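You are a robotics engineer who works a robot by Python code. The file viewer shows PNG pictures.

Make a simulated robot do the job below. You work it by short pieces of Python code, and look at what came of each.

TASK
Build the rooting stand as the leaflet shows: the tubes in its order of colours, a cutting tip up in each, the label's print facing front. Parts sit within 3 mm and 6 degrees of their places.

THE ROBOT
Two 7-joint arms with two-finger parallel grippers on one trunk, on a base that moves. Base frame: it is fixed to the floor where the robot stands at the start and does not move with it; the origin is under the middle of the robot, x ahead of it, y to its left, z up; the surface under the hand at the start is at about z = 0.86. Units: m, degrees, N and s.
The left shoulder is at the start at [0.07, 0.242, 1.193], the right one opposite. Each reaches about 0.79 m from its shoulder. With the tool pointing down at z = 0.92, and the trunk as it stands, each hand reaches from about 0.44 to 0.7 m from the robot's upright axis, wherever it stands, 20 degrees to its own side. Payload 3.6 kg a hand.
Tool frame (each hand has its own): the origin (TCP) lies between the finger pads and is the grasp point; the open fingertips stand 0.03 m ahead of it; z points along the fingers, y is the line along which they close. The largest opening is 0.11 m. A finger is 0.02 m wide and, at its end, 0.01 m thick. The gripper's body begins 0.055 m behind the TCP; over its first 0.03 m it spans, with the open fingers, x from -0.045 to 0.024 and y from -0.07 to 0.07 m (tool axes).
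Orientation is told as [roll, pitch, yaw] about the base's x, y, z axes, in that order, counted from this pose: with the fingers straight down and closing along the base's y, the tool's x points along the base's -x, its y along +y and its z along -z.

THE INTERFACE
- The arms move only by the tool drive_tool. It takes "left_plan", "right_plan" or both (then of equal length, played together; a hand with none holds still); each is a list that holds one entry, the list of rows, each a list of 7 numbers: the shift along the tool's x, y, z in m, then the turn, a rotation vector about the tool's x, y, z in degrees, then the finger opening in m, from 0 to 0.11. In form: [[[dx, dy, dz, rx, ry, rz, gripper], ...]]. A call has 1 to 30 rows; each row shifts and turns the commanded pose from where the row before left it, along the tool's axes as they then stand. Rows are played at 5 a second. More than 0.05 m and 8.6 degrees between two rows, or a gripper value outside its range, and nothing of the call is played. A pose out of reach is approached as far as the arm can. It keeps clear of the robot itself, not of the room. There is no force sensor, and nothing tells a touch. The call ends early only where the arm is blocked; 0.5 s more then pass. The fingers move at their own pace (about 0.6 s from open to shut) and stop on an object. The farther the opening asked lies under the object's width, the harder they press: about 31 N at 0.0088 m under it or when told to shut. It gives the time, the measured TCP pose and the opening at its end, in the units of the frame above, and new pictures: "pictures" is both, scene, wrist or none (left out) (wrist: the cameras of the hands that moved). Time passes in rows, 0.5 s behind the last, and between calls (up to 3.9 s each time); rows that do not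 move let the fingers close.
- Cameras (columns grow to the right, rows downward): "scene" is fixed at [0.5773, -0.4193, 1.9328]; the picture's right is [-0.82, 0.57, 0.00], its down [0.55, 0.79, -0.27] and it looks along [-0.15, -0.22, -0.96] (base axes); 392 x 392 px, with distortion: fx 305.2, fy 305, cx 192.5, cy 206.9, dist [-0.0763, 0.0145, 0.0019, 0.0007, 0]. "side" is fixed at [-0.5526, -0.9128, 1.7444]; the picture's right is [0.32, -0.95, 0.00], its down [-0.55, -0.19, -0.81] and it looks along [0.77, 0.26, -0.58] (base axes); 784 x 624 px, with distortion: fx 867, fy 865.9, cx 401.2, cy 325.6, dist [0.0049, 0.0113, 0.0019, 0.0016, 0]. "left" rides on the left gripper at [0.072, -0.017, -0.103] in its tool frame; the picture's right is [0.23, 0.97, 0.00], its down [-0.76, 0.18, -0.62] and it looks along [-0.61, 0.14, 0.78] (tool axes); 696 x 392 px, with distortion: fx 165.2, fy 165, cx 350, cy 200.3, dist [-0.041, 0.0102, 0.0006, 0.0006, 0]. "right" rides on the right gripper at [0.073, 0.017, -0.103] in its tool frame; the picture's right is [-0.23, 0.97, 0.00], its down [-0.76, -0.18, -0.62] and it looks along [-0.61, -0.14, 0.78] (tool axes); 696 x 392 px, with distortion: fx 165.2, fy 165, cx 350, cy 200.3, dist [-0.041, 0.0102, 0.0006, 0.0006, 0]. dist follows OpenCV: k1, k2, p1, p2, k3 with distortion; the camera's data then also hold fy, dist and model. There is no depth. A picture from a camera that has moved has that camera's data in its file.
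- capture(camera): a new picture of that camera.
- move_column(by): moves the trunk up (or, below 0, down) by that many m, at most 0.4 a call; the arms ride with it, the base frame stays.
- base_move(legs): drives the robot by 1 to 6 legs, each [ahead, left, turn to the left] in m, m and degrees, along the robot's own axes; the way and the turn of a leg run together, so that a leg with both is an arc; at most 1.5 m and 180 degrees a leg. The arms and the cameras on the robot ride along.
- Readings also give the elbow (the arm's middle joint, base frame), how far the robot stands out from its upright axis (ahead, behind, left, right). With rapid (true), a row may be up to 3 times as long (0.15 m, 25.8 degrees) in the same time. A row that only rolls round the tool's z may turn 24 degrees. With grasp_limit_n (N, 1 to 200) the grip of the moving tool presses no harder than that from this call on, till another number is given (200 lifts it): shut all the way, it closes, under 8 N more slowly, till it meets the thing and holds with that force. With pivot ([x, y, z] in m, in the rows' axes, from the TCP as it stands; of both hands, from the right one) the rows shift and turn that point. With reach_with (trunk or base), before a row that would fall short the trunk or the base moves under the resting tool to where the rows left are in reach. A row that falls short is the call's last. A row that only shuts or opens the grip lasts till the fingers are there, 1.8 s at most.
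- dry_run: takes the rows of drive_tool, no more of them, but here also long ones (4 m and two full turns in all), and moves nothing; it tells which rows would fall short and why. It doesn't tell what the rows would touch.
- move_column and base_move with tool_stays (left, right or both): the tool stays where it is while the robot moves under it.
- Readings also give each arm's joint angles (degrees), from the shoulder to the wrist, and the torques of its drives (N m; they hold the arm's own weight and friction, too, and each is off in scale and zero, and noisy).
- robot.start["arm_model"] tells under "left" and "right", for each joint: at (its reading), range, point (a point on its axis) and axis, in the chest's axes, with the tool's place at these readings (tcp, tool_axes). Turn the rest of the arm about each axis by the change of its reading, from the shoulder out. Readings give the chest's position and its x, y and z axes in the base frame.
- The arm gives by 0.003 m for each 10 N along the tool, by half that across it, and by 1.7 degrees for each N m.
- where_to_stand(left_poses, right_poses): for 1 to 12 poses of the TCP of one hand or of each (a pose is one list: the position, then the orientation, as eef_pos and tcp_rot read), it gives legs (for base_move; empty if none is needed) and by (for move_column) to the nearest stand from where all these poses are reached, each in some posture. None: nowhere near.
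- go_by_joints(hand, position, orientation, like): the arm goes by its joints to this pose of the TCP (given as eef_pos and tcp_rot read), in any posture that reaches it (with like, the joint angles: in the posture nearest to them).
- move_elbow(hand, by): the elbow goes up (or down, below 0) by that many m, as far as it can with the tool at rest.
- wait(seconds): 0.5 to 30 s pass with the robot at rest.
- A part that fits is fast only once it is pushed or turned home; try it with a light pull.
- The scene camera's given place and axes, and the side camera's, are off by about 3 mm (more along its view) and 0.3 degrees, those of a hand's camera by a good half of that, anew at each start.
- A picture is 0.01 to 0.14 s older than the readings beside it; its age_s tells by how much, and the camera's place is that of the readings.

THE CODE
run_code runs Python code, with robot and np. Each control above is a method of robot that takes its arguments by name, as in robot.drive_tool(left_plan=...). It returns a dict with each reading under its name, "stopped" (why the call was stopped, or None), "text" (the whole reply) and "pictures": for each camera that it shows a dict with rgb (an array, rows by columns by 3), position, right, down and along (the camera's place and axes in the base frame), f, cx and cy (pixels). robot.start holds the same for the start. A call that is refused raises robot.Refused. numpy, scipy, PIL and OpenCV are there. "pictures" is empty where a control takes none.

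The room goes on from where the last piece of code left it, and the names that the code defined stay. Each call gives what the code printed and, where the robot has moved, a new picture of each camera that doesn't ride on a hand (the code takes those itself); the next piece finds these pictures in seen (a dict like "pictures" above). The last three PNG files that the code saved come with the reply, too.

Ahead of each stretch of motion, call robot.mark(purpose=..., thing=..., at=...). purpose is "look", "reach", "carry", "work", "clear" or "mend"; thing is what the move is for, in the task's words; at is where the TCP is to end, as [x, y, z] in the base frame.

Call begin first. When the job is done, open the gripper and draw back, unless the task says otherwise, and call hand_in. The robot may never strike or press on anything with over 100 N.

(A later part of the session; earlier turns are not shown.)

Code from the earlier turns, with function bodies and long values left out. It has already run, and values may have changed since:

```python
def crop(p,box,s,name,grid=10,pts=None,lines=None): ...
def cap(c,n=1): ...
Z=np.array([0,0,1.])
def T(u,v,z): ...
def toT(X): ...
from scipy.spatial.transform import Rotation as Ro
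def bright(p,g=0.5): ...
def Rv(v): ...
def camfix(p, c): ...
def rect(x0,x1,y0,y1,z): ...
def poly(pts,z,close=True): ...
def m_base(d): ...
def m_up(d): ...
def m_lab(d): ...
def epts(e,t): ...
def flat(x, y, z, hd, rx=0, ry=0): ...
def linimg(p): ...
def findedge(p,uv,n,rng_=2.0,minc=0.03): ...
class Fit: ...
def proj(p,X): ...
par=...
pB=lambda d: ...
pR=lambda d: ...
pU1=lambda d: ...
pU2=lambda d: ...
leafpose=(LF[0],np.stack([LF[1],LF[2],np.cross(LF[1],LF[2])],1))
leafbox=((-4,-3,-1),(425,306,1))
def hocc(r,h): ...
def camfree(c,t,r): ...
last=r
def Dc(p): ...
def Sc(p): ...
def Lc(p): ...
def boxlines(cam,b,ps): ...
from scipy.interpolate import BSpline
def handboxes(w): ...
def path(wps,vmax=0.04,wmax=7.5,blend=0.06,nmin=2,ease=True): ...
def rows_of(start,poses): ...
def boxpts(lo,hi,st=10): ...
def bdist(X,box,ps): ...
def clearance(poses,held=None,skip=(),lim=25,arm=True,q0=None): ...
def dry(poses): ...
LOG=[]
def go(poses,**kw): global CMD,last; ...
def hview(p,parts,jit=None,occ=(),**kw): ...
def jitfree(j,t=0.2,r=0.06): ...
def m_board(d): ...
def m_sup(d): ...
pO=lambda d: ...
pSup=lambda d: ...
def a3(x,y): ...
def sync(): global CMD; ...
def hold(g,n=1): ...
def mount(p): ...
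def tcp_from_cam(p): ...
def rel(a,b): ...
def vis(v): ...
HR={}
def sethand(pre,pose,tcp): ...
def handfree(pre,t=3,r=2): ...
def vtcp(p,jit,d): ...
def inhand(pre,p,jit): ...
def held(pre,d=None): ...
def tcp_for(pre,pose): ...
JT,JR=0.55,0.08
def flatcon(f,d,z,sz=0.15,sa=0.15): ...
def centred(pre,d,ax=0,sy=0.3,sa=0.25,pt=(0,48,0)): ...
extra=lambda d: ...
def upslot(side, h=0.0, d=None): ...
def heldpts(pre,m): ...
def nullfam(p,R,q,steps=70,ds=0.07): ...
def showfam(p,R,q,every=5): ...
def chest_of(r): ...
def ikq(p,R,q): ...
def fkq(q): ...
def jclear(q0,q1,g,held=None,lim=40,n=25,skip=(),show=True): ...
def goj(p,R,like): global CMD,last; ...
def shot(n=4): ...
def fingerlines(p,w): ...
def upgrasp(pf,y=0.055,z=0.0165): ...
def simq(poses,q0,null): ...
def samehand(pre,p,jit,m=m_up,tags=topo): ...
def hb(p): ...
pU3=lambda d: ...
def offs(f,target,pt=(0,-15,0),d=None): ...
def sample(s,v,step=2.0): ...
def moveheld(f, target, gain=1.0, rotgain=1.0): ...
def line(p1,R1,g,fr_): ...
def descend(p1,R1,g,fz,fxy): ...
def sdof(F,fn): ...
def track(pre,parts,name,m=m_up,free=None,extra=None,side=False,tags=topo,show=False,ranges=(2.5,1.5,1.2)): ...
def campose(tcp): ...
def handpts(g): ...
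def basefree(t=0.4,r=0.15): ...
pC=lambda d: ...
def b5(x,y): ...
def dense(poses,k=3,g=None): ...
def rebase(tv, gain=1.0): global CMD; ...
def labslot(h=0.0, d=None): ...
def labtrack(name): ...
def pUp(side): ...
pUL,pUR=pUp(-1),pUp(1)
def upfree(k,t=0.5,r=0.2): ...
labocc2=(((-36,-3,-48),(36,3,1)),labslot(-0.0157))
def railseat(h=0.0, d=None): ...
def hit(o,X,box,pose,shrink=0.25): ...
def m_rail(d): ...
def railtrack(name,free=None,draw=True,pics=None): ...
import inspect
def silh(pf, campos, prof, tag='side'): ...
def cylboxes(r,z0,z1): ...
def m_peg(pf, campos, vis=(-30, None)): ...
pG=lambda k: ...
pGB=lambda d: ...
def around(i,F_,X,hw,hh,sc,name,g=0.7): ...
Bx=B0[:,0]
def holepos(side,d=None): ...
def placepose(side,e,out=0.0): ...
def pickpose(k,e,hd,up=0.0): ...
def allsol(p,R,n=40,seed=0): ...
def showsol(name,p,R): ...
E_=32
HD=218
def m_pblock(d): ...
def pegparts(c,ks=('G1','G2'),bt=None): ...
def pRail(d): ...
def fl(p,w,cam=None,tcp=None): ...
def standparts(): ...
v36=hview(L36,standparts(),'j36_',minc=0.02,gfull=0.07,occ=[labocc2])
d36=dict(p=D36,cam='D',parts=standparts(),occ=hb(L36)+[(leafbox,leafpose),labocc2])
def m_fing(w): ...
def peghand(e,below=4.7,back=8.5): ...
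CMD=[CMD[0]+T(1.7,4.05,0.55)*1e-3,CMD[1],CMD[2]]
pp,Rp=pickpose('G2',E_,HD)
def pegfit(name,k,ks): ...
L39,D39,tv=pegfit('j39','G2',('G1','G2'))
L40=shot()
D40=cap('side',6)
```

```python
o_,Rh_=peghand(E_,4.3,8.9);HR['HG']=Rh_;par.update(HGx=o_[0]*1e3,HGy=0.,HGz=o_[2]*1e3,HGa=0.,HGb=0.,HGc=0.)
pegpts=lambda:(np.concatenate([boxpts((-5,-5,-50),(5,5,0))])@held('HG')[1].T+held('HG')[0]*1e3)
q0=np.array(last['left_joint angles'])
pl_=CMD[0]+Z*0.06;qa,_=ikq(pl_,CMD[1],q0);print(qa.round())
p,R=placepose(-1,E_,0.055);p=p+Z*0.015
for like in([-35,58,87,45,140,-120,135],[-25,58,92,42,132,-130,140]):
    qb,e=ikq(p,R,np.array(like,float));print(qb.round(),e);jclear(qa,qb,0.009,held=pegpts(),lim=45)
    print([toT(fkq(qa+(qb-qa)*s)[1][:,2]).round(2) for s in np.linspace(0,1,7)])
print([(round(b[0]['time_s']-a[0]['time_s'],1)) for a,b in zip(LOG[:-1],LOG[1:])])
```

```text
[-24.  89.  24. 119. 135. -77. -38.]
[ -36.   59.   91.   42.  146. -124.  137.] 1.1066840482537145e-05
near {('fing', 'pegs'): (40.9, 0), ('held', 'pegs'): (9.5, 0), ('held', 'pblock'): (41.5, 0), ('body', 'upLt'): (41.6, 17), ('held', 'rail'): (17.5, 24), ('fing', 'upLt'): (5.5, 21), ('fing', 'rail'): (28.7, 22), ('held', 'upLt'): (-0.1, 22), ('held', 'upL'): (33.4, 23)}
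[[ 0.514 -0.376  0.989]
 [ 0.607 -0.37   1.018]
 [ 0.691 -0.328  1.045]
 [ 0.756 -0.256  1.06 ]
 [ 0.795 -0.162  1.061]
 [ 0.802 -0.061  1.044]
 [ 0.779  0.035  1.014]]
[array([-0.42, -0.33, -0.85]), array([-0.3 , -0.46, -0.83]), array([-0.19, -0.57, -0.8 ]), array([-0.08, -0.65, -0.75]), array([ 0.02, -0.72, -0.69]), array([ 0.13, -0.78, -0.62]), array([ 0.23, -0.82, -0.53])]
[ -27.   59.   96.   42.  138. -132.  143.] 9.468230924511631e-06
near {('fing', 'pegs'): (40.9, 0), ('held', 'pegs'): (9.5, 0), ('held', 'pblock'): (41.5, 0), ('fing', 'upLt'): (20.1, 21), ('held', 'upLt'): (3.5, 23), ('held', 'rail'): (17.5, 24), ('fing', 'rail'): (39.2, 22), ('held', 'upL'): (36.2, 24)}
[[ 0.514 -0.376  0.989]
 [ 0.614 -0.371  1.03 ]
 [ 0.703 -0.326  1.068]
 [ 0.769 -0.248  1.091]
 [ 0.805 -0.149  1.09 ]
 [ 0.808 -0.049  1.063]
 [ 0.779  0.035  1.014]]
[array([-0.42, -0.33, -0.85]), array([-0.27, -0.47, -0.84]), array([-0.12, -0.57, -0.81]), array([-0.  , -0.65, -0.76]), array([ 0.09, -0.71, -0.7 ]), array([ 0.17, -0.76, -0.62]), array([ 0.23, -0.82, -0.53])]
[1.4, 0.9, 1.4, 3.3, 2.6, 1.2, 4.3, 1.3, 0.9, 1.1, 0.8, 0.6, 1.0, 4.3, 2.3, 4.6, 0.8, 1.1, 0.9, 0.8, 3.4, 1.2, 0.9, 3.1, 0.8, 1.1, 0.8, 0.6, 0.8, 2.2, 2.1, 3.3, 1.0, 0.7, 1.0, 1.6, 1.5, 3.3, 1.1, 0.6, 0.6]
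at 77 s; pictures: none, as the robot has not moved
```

```python
def curve(pts,n=60):
    from scipy.interpolate import make_interp_spline
    pts=np.array(pts);k=min(3,len(pts)-1);t=np.r_[np.zeros(k),np.linspace(0,1,len(pts)-k+1),np.ones(k)]
    return BSpline(t,pts,k)
def timed(fn,vmax=0.042,wmax=8.3,v0=(0.35,0.7),v1=(0.7,0.3),g=None):
    # fn(s)->(p,R), s in 0..1; rows at an even pace, eased at both ends
    S_=np.linspace(0,1,401);PR=[fn(s) for s in S_]
    c=np.r_[0,np.cumsum([max(np.linalg.norm(b[0]-a[0])/vmax,np.degrees(Ro.from_matrix(a[1].T@b[1]).magnitude())/wmax) for a,b in zip(PR[:-1],PR[1:])])]
    n=max(0,int(np.ceil(c[-1]-sum(v0)-sum(v1))));v=np.r_[v0,np.ones(n),v1];ts=np.cumsum(v)/v.sum()*c[-1]
    return [(*fn(float(np.interp(t,c,S_))),CMD[2] if g is None else g) for t in ts]
def transfer_peg(side,out,h,qb_like,lift=0.028):
    p,R=placepose(side,E_,out);p=p+Z*h;qb,e=ikq(p,R,np.array(qb_like,float));p0=CMD[0]+Z*lift;qa,_=ikq(p0,CMD[1],np.array(last['left_joint angles']))
    return p0,p,qa,qb
p0,pe,qa,qb=transfer_peg(-1,0.05,0.008,[-30,58,92,42,138,-128,140])
cv=curve([p0,p0+Z*0.085,T(0.62,-0.24,1.05),T(0.70,-0.03,1.06),pe+Z*0.05-Bx*0.02,pe])
Ra,Rb=CMD[1],placepose(-1,E_)[1]
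fn=lambda s:(cv(s),fkq(qa+(qb-qa)*s)[1] if 0<s<1 else (Ra if s<=0 else Rb))
lift=[(CMD[0]+Z*z,CMD[1],0.0) for z in(0.005,0.015,0.028)]
ps=lift+timed(fn,wmax=8.5,v0=(0.8,),v1=(0.8,0.45));print(len(ps))
for p,R,g in ps[::3]:print((toT(p)*1e3).round(0))
clearance(dense(ps),held=pegpts(),lim=30,skip=('pegs',));print([simq(ps,q0,nl) for nl in(0,0.03)]);dry(ps[:30])
```

```text
33
[ 514. -376.  934.]
[ 516. -375.  979.]
[ 539. -344. 1029.]
[ 577. -288. 1046.]
[ 616. -223. 1051.]
[ 648. -160. 1054.]
[ 676. -101. 1056.]
[ 704.  -47. 1058.]
[ 733.   -3. 1057.]
[ 759.   27. 1048.]
[ 777.   35. 1024.]
rows 99 near: {('fing', 'pblock'): (14.2, 0), ('held', 'table'): (9.2, 0), ('held', 'tray'): (2.7, 0), ('held', 'pblock'): (-12.5, 2), ('held', 'upLt'): (18.8, 98), ('held', 'rail'): (9.1, 98), ('held', 'upL'): (27.7, 98)}
 min margin 16, max err 0.0000, end q [ -30.   58.   92.   42.  140. -127.  139.]
[(array([ -54.,   59.,   78.,   42.,  164., -108.,  123.]), 0, np.float64(0.0004), array([0.47, 0.08, 1.13])), (array([ -38.,   58.,   87.,   42.,  148., -120.,  134.]), 13, np.float64(0.0), array([0.47, 0.06, 1.1 ]))]
dry: every row is in reach
at 77 s; pictures: scene, side
```

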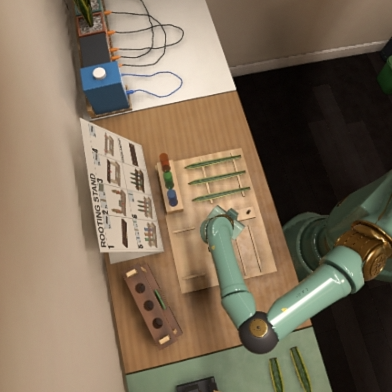

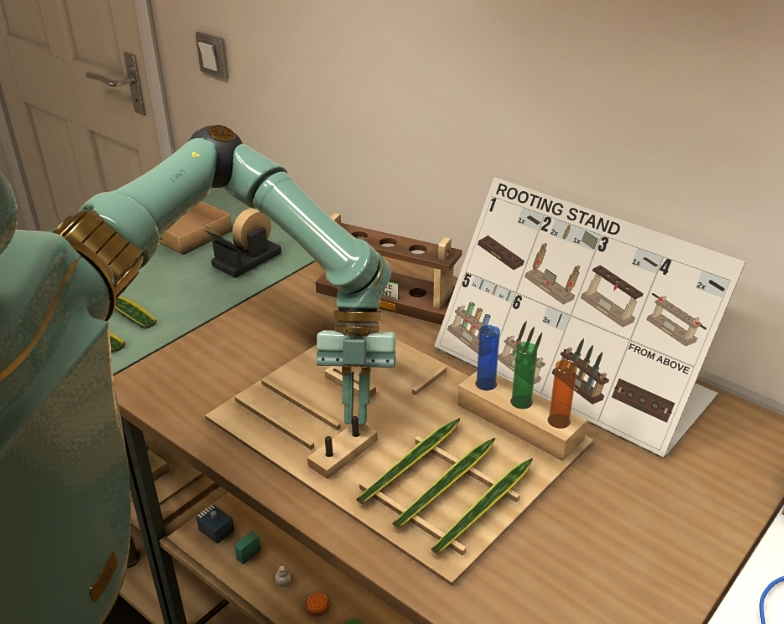

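```python
robot.mark(purpose='carry',thing='peg',at=[float(x) for x in placepose(-1,E_)[0]])
go([(CMD[0]+Z*z,CMD[1],0.0) for z in(0.004,0.012,0.024,0.036)])
L41=shot();D41=cap('side',6)
crop(bright(L41,0.6),(300,125,400,215),12,'a.png');crop(D41,(325,370,385,445),14,'b.png')
```

```text
t=78.0 stopped: None | tcpT [ 513.8 -377.6  964.8] err [-0.4 -1.2 -0.4] [0.2  0.03 0.09] w 0.0086 q [-29.3, 90.5, 24.0, 118.2, 132.4, -71.1, -42.7] tq [4.59, 13.81, 8.87, 1.16, 0.54, 0.41, 0.0] el [ 0.56 -0.03  1.19] chest z 1.1961
at 78 s; pictures: scene, side, a.png, b.png
```

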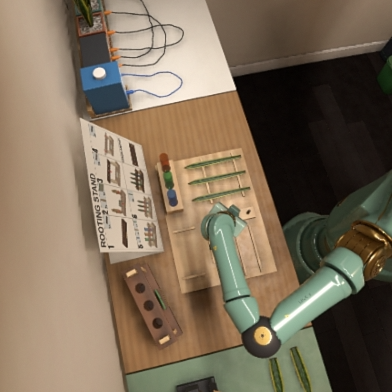

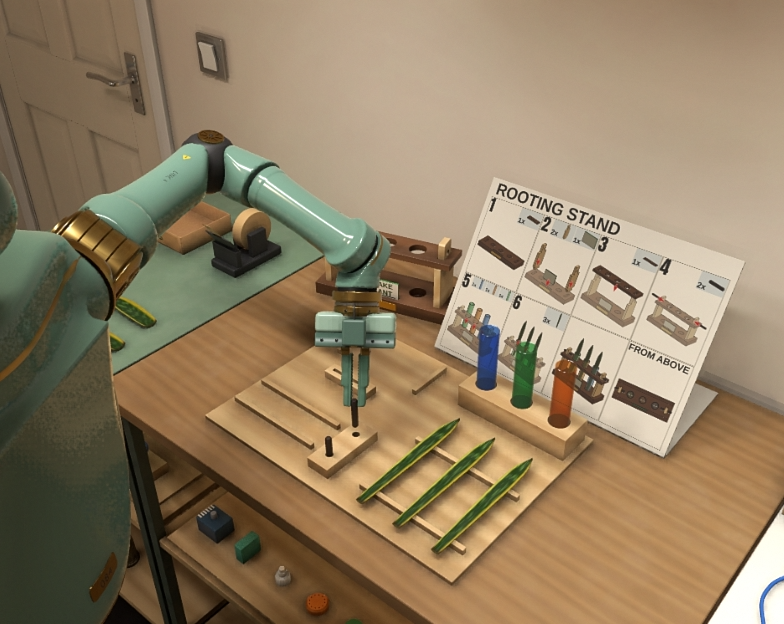

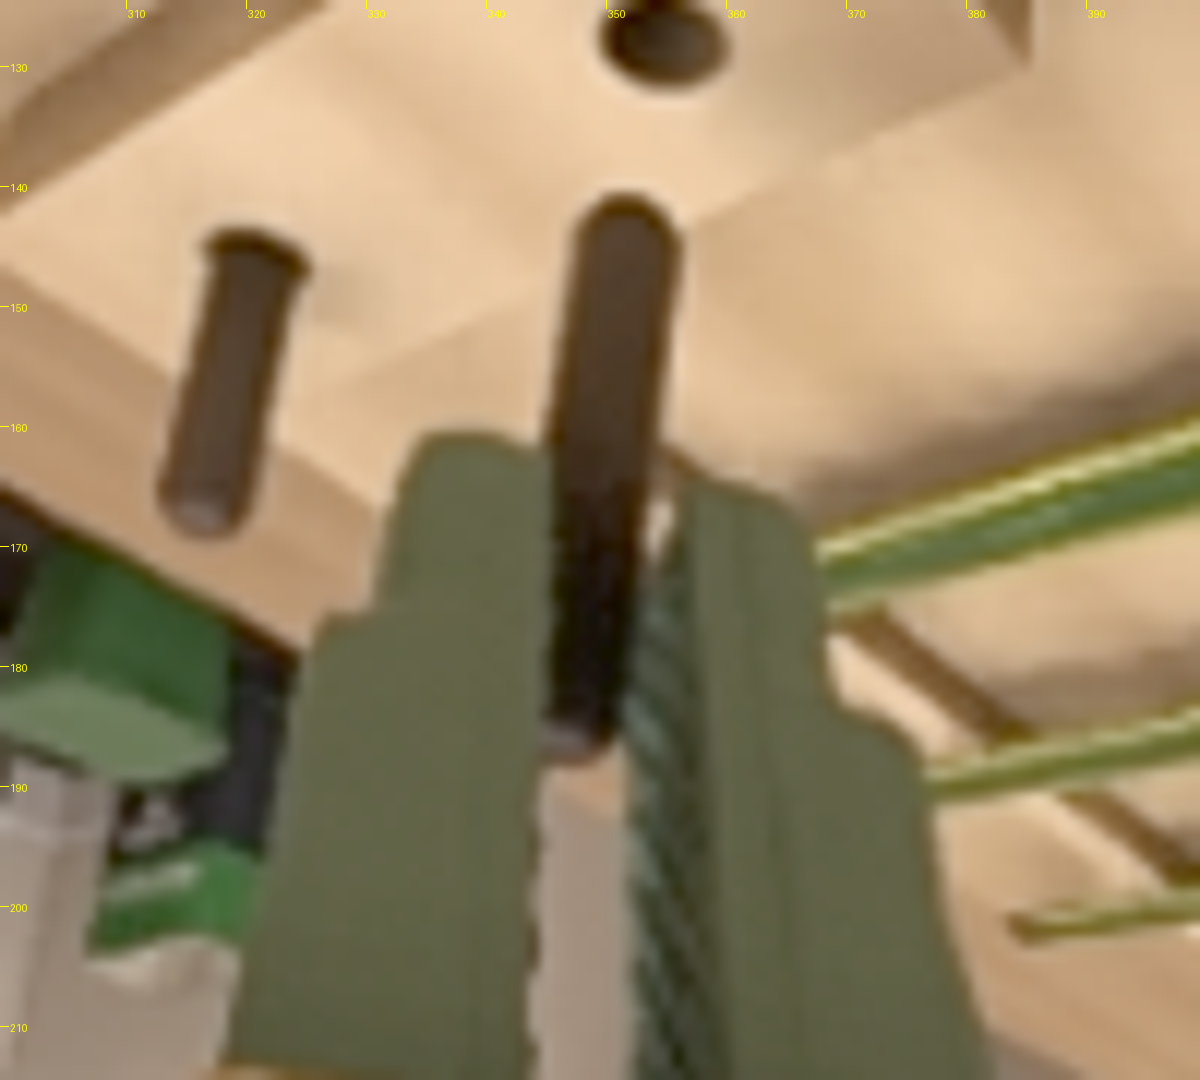

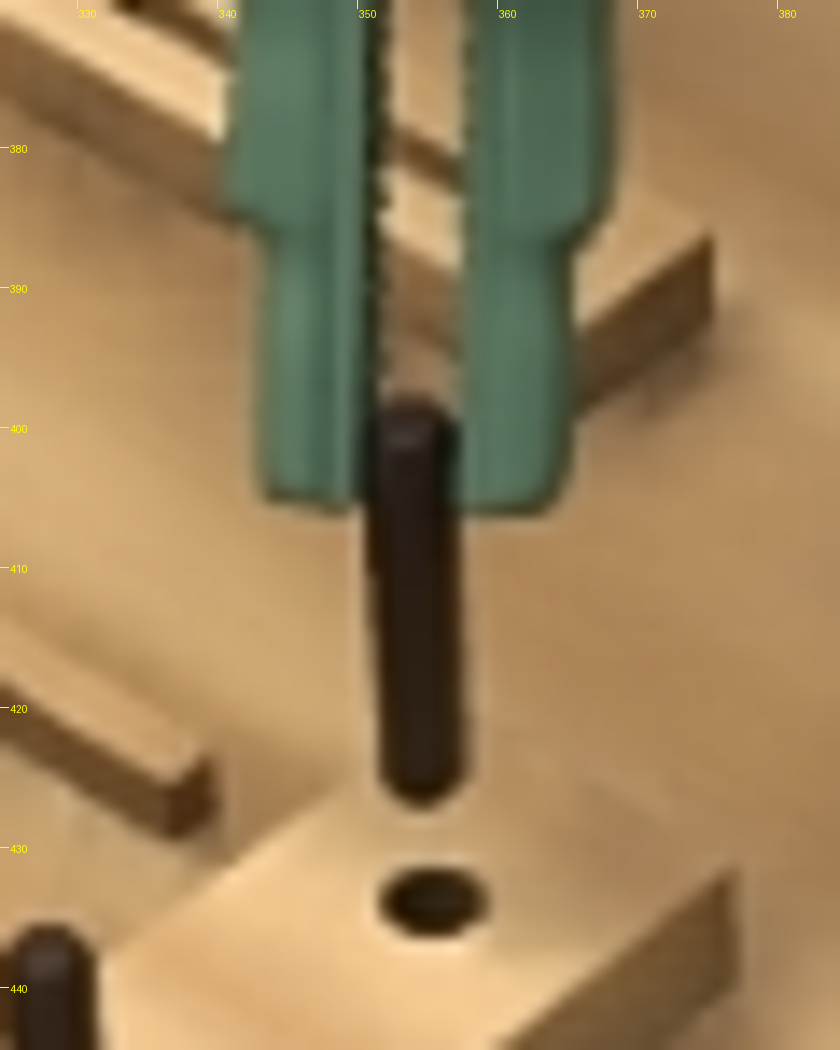

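```python
def epts(e,t):
    if e[0]=='l':
        a,b=np.array(e[1],float),np.array(e[2],float);return a+t[:,None]*(b-a)
    c=np.array(e[1],float);a=2*np.pi*t if e[0]=='c' else e[3]+(e[4]-e[3])*(t+1/12)
    return c+e[2]*np.c_[np.cos(a),np.sin(a),0*t]
def m_peg2(pf,campos):
    def m(d):
        L=d['gL'];E=silh(pf,campos,lambda d:[(-d['gt'],d['gr'],-L+d['gt'],d['gr'])])(d)
        p,R=pf(d);c=R.T@(campos-p)*1e3;a0=np.arctan2(c[1],c[0])
        for z,vis in((0,c[2]>0),(-L,c[2]<-L)):
            a=a0+(np.pi if vis else 0);E.append(('a',(0,0,z),d['g0'],a-0.9,a+0.9))
        return E,['side']*2+['end0','end1'],cylboxes(d['gr']*0.8,-L+4,-4)
    return m
def hb2(p,tcp=None):
    w=p['w']*500;tcp=tcp or p['ctcp'];B=[((-26,-66,-85),(25.5,66,-53)),((-28,-68,-200),(28,68,-80)),((-48,-25,-110),(-24,25,-53)),((60,-40,-135),(105,5,-88))]
    for s in(-1,1):
        for (x,t,z0,z1) in((10.5,11.5,-5,31.5),(12,18,-60,8)):
            ys=sorted([s*(w-0.3),s*(w+t)]);B.append(((-x,ys[0],z0),(x,ys[1],z1)))
    return [(b,tcp) for b in B]
def pegviews(p,d,j,extra_parts=(),dparts=(),occ=()):
    f=inhand('HG',p,j)
    v=hview(p,[(m_peg2(f,Lc(p)['position']),f,None)]+list(extra_parts),j,minc=0.02,gfull=0.08);v['occ']=hb2(p)+list(occ)
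    vd=dict(p=d,cam='D',parts=[(m_peg2(f,Dc(d)['position']),f,None)]+list(dparts),occ=hb2(p)+list(occ),w=1.3)
    return f,v,vd
f,v41,d41=pegviews(L41,D41,'j41_',[(m_peg(pG('G1'),Lc(L41)['position']),pG('G1'),None),(m_pblock,pGB,None)])
F=Fit(par,[v41,d41]);F.run({**jitfree('j41_',JT,JR),'gL':(None,3),'HGx':(None,0.5),'HGz':(None,0.5),'HGy':(0,0.3),'HGa':(0,1),'HGb':(0,2)},ranges=(2.5,1.5,1.2))
F.draw(0,(310,120,390,200),12,'a.png',g=0.6);F.draw(1,(335,385,375,440),18,'b.png')
```

```text
j41_0=0.22(0.36) j41_1=0.02(0.55) j41_2=-0.02(0.55) j41_3=-0.00(0.08) j41_4=0.01(0.08) j41_5=0.00(0.08) gL=50.00(3.00) HGx=-10.64(0.50) HGz=20.45(0.50) HGy=0.06(0.27) HGa=-0.24(0.60) HGb=0.33(1.94)
views: [None, (15, 0.15)]
at 78 s; pictures: a.png, b.png
```

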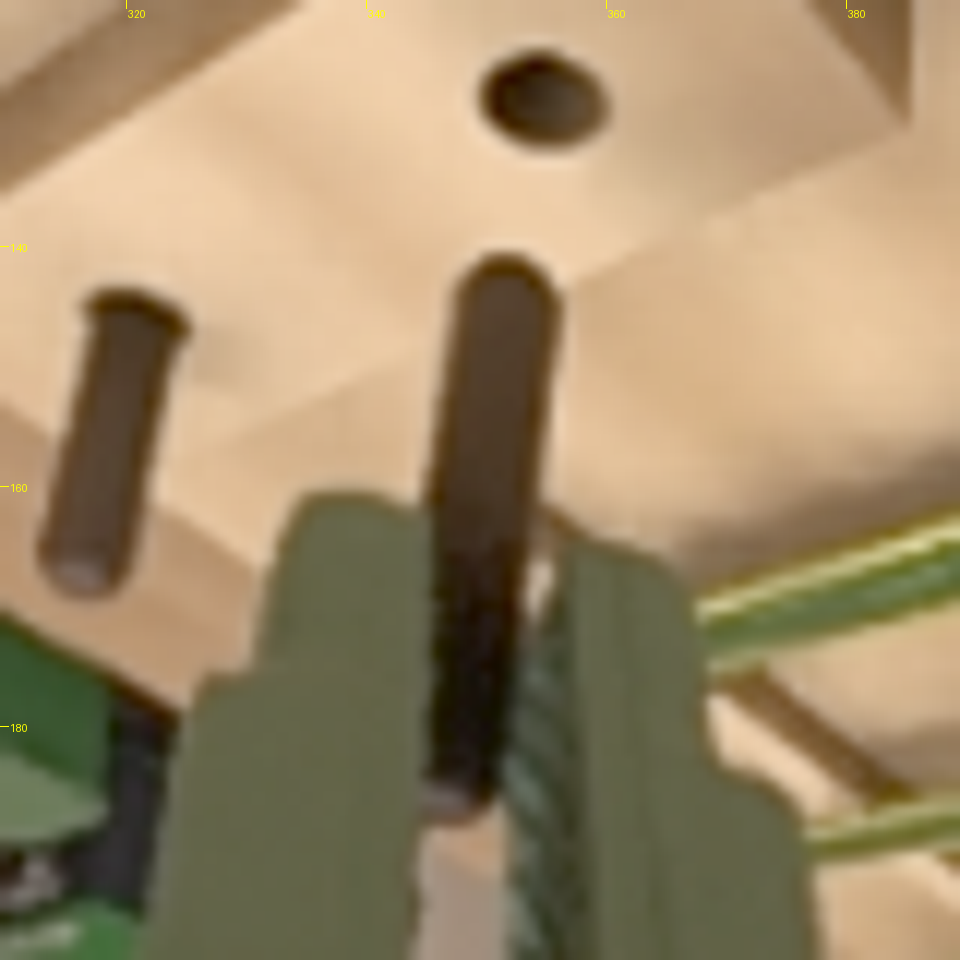

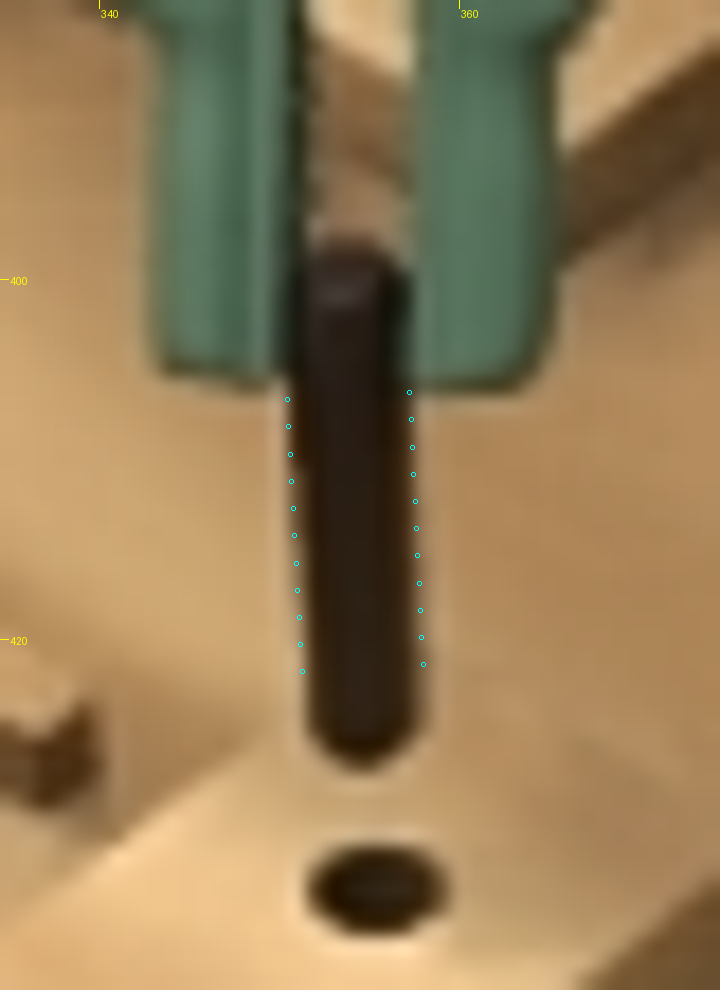

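```python
print(Fit.sample.__globals__ is globals(), Fit.sample.__globals__['epts'] is epts)
print(m_peg2(f,Dc(D41)['position'])(par))
print([(o[1],len(o[2])) for o in F.sample(d41)])
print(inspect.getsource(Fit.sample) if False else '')
import dis
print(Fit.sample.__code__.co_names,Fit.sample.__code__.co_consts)
```

```text
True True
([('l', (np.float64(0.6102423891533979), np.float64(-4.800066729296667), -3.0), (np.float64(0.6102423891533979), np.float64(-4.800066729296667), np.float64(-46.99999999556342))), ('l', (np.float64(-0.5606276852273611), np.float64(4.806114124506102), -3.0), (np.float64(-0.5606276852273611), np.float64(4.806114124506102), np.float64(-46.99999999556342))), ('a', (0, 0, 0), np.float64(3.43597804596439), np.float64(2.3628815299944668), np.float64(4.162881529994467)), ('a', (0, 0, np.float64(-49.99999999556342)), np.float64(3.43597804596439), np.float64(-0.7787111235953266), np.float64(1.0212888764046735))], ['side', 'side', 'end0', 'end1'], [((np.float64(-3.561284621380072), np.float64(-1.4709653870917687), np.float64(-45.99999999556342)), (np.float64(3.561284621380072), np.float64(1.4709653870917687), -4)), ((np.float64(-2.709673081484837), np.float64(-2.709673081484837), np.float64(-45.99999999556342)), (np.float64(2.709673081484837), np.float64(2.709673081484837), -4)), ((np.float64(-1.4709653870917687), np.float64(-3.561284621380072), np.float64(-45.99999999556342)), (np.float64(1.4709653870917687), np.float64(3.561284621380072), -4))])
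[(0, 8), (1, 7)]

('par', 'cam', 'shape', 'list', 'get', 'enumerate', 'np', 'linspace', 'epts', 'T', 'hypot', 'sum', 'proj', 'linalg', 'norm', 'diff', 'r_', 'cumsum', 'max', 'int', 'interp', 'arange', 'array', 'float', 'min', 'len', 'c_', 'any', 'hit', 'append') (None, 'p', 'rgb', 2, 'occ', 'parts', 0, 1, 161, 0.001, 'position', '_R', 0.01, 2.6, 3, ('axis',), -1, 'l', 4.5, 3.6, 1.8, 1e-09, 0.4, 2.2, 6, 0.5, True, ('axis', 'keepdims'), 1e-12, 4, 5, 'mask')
at 78 s; pictures: none, as the robot has not moved
```

```python
class Fit2(Fit):
    def sample(s,v,step=2.0):
        out=[o for o in Fit.sample(s,v,step) if v['parts'][o[0]][0](s.par)[0][o[1]][0]!='a']
        par=s.par;cam=s.cam(v,par);H,W=v['p']['rgb'].shape[:2];occ=list(v.get('occ',[]))
        for m,pf,tg in v['parts']:occ+=[(b,pf(par)) for b in m(par)[2]]
        for ip,(m,pf,tg) in enumerate(v['parts']):
            E,tags,_=m(par);p,R=pf(par)
            for ie,e in enumerate(E):
                if e[0]!='a' or (tg is not None and tags[ie] not in tg):continue
                Lp=np.linalg.norm(np.diff(proj(cam,p+epts(e,np.linspace(0,1,13))@R.T*1e-3),axis=0),axis=1).sum()
                t=np.linspace(0,1,max(4,int(Lp/1.2)))
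                X=p+epts(e,t)@R.T*1e-3;uv=proj(cam,X);tt=proj(cam,p+epts(e,t+1e-3)@R.T*1e-3)-uv;tt/=np.linalg.norm(tt,axis=1,keepdims=True);n=np.c_[-tt[:,1],tt[:,0]]
                ok=(uv[:,0]>4)&(uv[:,0]<W-5)&(uv[:,1]>4)&(uv[:,1]<H-5)
                for b,ps in occ: ok&=~hit(cam['position'],X,b,ps)
                if ok.any():out.append([ip,ie,t[ok],uv[ok],n[ok],tags[ie]])
        return out
def epts(e,t):
    if e[0]=='l':
        a,b=np.array(e[1],float),np.array(e[2],float);return a+t[:,None]*(b-a)
    c=np.array(e[1],float);a=2*np.pi*t if e[0]=='c' else e[3]+(e[4]-e[3])*t
    return c+e[2]*np.c_[np.cos(a),np.sin(a),0*t]
def pegviews(p,d,j,extra_parts=(),dparts=(),occ=()):
    f=inhand('HG',p,j);H=hb2(p)
    v=hview(p,[(m_peg2(f,Lc(p)['position']),f,None)]+list(extra_parts),j,minc=0.02,gfull=0.08);v['occ']=H[:3]+H[4:]+list(occ)
    vd=dict(p=d,cam='D',parts=[(m_peg2(f,Dc(d)['position']),f,None)]+list(dparts),occ=H+list(occ),w=1.3)
    return f,v,vd
f,v41,d41=pegviews(L41,D41,'j41_',[(m_peg(pG('G1'),Lc(L41)['position']),pG('G1'),None),(m_pblock,pGB,None)])
par.update(HGx=o_[0]*1e3,HGy=0.,HGz=o_[2]*1e3,HGa=0.,HGb=0.,HGc=0.)
F=Fit2(par,[v41,d41]);F.run({**jitfree('j41_',JT,JR),'gL':(None,3),'HGx':(None,0.5),'HGz':(None,0.5),'HGy':(0,0.3),'HGa':(0,1),'HGb':(0,2)},ranges=(2.5,1.5,1.2))
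F.draw(0,(310,120,390,200),12,'a.png',g=0.6);F.draw(1,(335,385,375,440),18,'b.png')
```

```text
j41_0=0.38(0.22) j41_1=0.28(0.25) j41_2=0.63(0.21) j41_3=-0.07(0.07) j41_4=0.11(0.06) j41_5=-0.04(0.06) gL=49.56(0.23) HGx=-10.64(0.26) HGz=21.18(0.25) HGy=-0.22(0.16) HGa=0.07(0.33) HGb=0.47(0.39)
views: [(205, 0.1), (26, 0.12)]
at 78 s; pictures: a.png, b.png
```

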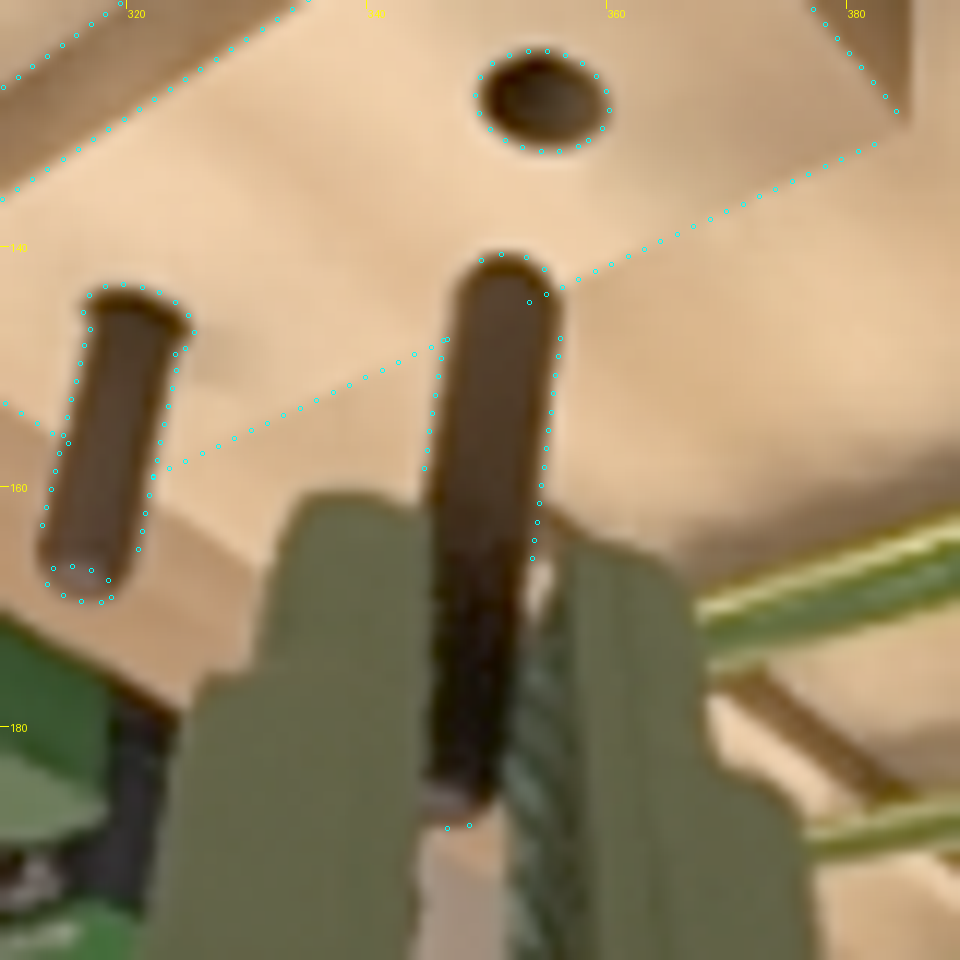

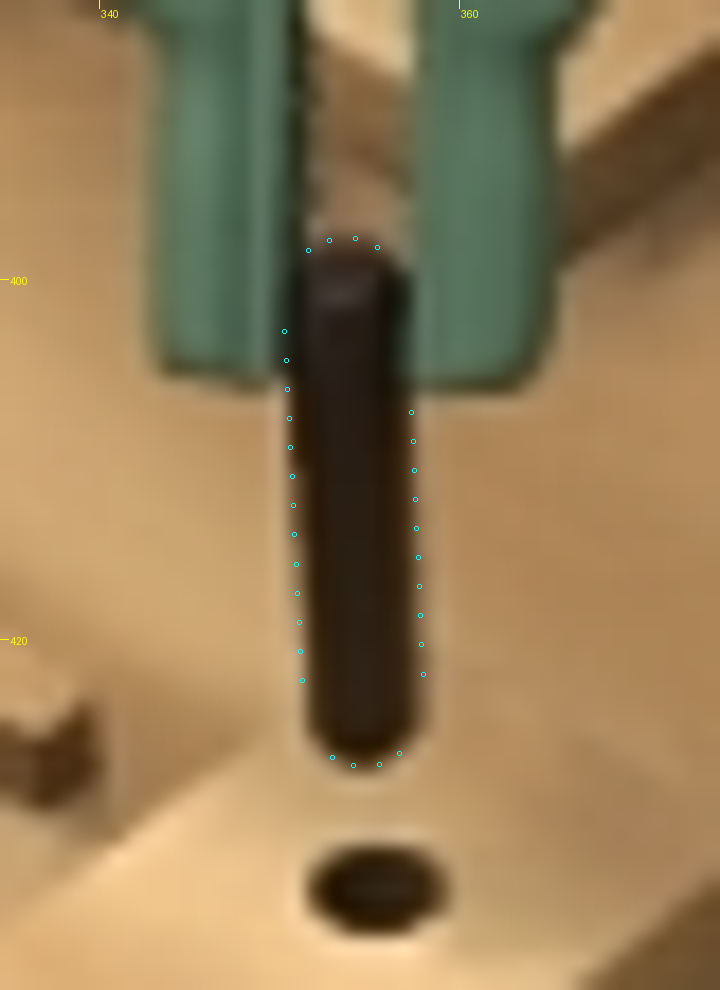

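```python
p0,pe,qa,qb=transfer_peg(-1,0.047,0.008,[-28,58,92,42,138,-128,140],lift=0)
cv=curve([p0,p0+Z*0.075,T(0.62,-0.24,1.05),T(0.70,-0.03,1.06),pe+Z*0.05-Bx*0.02,pe])
Ra,Rb=CMD[1],placepose(-1,E_)[1]
fn=lambda s:(cv(s),fkq(qa+(qb-qa)*s)[1] if 0<s<1 else (Ra if s<=0 else Rb))
ps=timed(fn,wmax=8.5,v0=(0.7,),v1=(0.8,0.45));print(len(ps))
clearance(dense(ps),held=pegpts(),lim=25);print([simq(ps,np.array(last['left_joint angles']),nl) for nl in(0,0.03)]);r=dry(ps[:30])
if len(ps)<=30 and 'every row' in r['text']:
    go(ps);L42=shot();D42=cap('side',8)
    crop(bright(L42,0.6),(270,50,430,215),7,'a.png');crop(D42,(275,180,365,250),14,'b.png')
```

```text
30
rows 90 near: {('fing', 'pegs'): (23.0, 0), ('held', 'pegs'): (-4.5, 0), ('held', 'pblock'): (22.5, 0), ('held', 'upLt'): (15.2, 89), ('held', 'rail'): (8.6, 89)}
 min margin 16, max err 0.0000, end q [ -29.   58.   92.   43.  140. -126.  139.]
[(array([ -54.,   59.,   78.,   43.,  164., -107.,  123.]), 0, np.float64(0.0004), array([0.47, 0.08, 1.13])), (array([ -38.,   58.,   87.,   43.,  148., -119.,  134.]), 13, np.float64(0.0), array([0.47, 0.06, 1.1 ]))]
dry: every row is in reach
t=84.4 stopped: None | tcpT [ 782.8   28.3 1004.7] err [ 1.4  0.9 -2.8] [-0.36  0.17  0.08] w 0.0086 q [-37.1, 58.9, 87.5, 41.2, 147.4, -120.3, 133.8] tq [-2.88, 19.93, 5.55, 4.46, 0.84, 0.61, -0.01] el [0.48 0.06 1.09] chest z 1.1937
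at 84 s; pictures: scene, side, a.png, b.png
```

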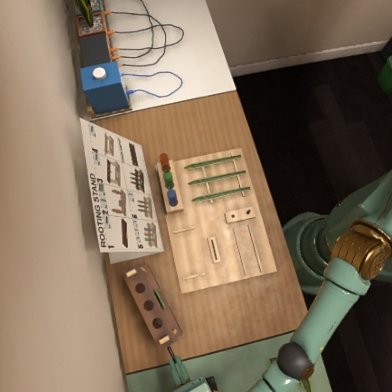

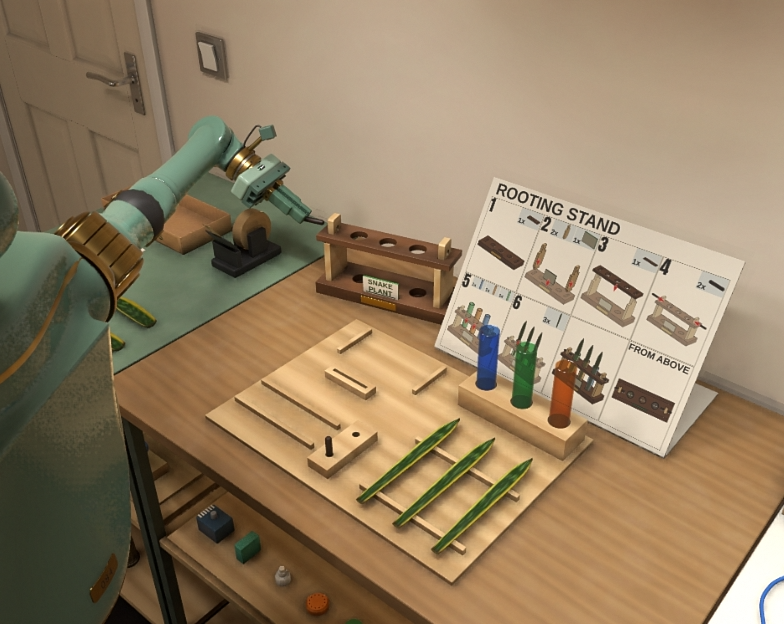

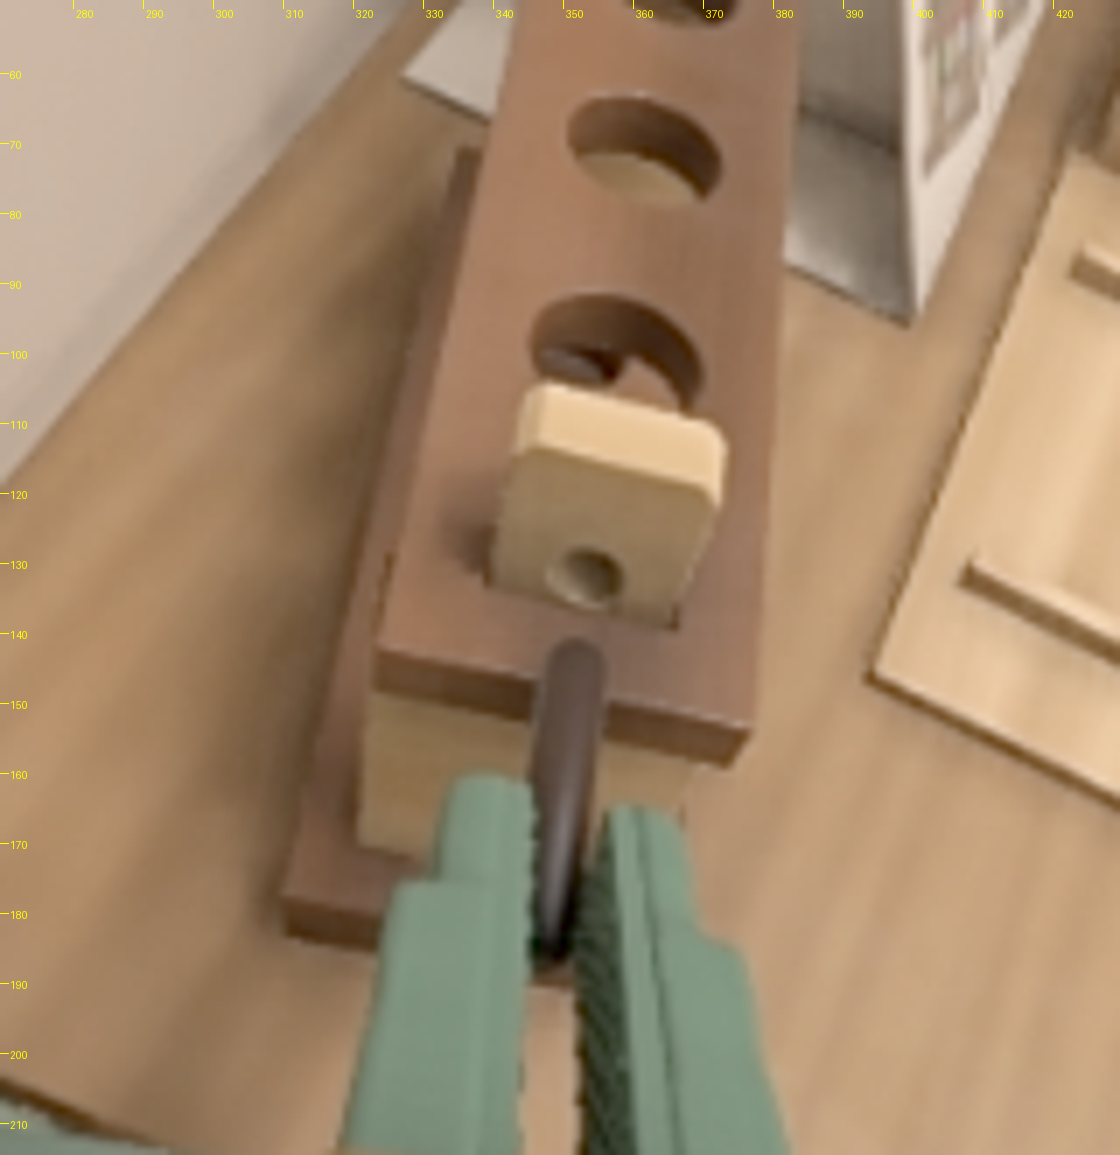

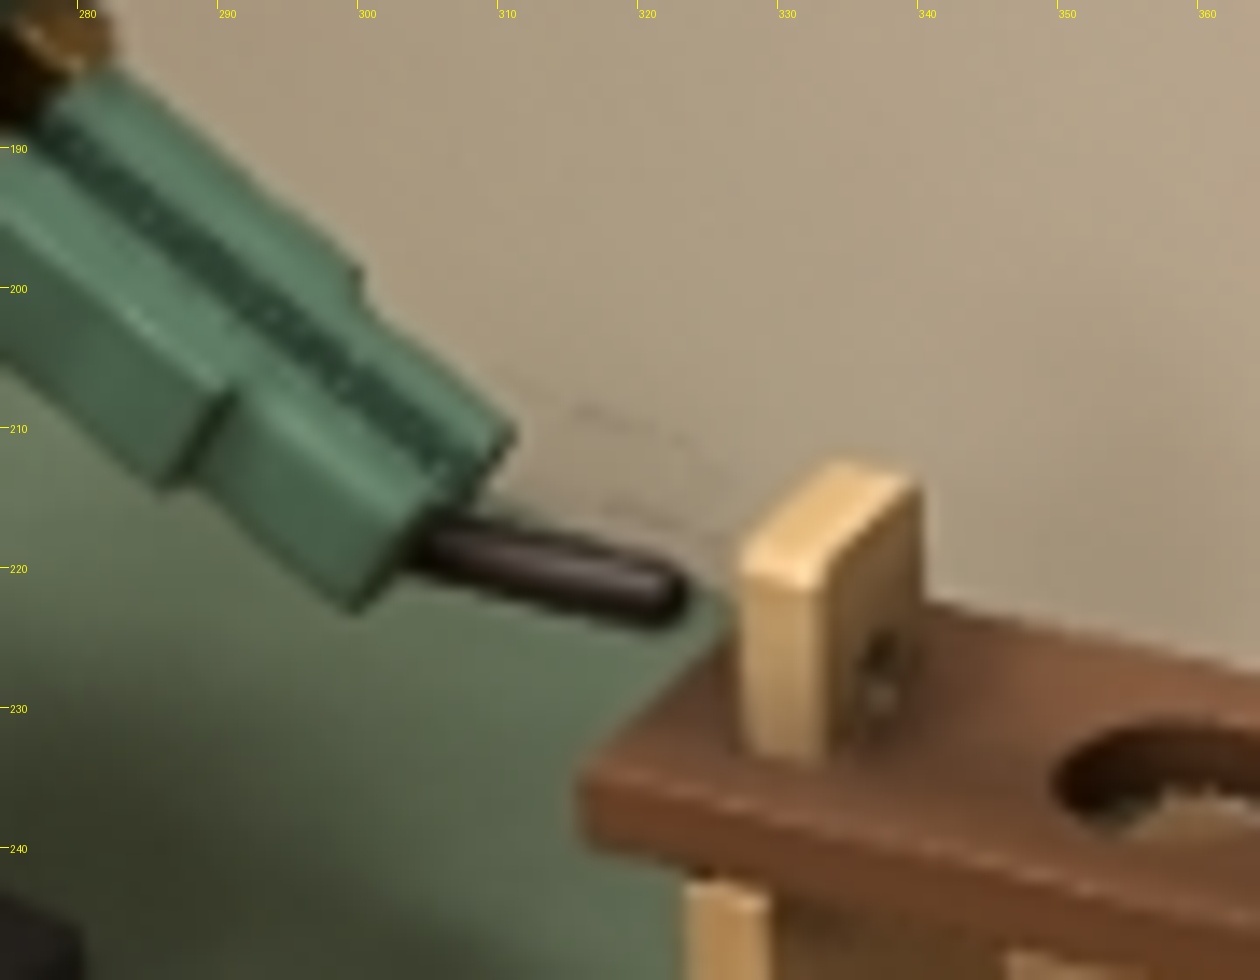

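```python
def pegreport(f,side):
    p,R=f(par);B=pB(par)[1];h=holepos(side);Ru=(pUL if side<0 else pUR)(par)[1]
    tip=B.T@(p-R[:,2]*par['gL']*1e-3-h)*1e3;end=B.T@(p-h)*1e3;dr=-B.T@R[:,2]
    print('tip',tip.round(2),'held end',end.round(2),'mid x %.2f'%((tip[0]+end[0])/2),'yaw %.2f pitch %.2f'%(np.degrees(dr[1]),np.degrees(dr[2])),'hole axis',np.degrees(-B.T@Ru[:,2])[1:].round(2))
def pegtrack(name,side,free=None,more=(),pics=None,upk=None):
    p,d=pics or (shot(),cap('side',8));j=name+'_'
    f,v,vd=pegviews(p,d,j,standparts(),standparts(),occ=[labocc2,(leafbox,leafpose)])
    F=Fit2(par,[v,vd]+list(more));F.run({**jitfree(j,JT,JR),**(free or {})},ranges=(2.5,1.5,1.2),show=False)
    print(' '.join('%s=%.2f(%.2f)'%(k,par[k],F.sd[k]) for k in F.names if not k.startswith('j')),[(len(r),round(float(np.median(np.abs(r))),2)) for r in F.res(par,True) if len(r)])
    pegreport(f,side);tv=vtcp(p,j,par);print('seen-cmd',(pB(par)[1].T@(tv[0]-CMD[0])*1e3).round(2))
    c=tv[0]+tv[1]@np.array([-9.6,0,30.3])*1e-3;c2=tv[0]+tv[1]@np.array([9.6,0,30.3])*1e-3
    print('finger corner over rail %.2f, gap to tenon %.2f'%((c-pRail(par)[0])[2]*1e3,(holepos(side)-c2)@Bx*1e3-5.93))
    F.draw(0,(310,90,400,200),11,'a.png',g=0.6);uv=proj(Dc(d),holepos(side)[None])[0].astype(int);F.draw(1,(uv[0]-45,uv[1]-28,uv[0]+25,uv[1]+22),17,'b.png');crop(bright(p,0.6),(320,100,390,190),12,'c.png')
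    return F,f,p,d
stfree={**{k:(None,0.3) for k in('TRx','TRy','TRz','ULx','ULy','URx','URy')},'TRc':(None,0.15),**{k:(None,0.25) for k in('ULa','ULb','URa','URb','ULc','URc')}}
hgfree={'gL':(49.7,0.3),'HGx':(-10.65,0.4),'HGz':(20.7,0.4),'HGy':(0,0.3),'HGa':(0,1),'HGb':(0,1.5)}
F,f,_,_=pegtrack('j42',-1,{**stfree,**hgfree,'ph':(None,0.3),'pr':(None,0.3),**jitfree('j41_',JT,JR),**jitfree('j36_',JT,JR)},more=[v41,d41,v36,d36],pics=(L42,D42))
```

```text
TRx=-0.59(0.06) TRy=-0.28(0.10) TRz=0.41(0.06) ULx=-0.30(0.14) ULy=-0.39(0.18) URx=0.09(0.13) URy=-0.04(0.23) TRc=0.08(0.06) ULa=0.14(0.10) ULb=0.49(0.07) URa=0.37(0.13) URb=0.13(0.08) ULc=0.25(0.12) URc=0.45(0.12) gL=49.60(0.16) HGx=-10.47(0.18) HGz=20.96(0.19) HGy=-0.30(0.14) HGa=0.01(0.29) HGb=0.28(0.32) ph=17.94(0.14) pr=5.74(0.10) [(521, 0.16), (670, 0.15), (207, 0.11), (26, 0.1), (474, 0.21), (630, 0.16)]
tip [-23.72   0.32   4.05] held end [-73.32   0.35   3.66] mid x -48.52 yaw -0.03 pitch 0.46 hole axis [ 0.25 -0.49]
seen-cmd [-1.42  0.18 -3.78]
finger corner over rail 5.16, gap to tenon 48.87
at 84 s; pictures: a.png, b.png, c.png
```

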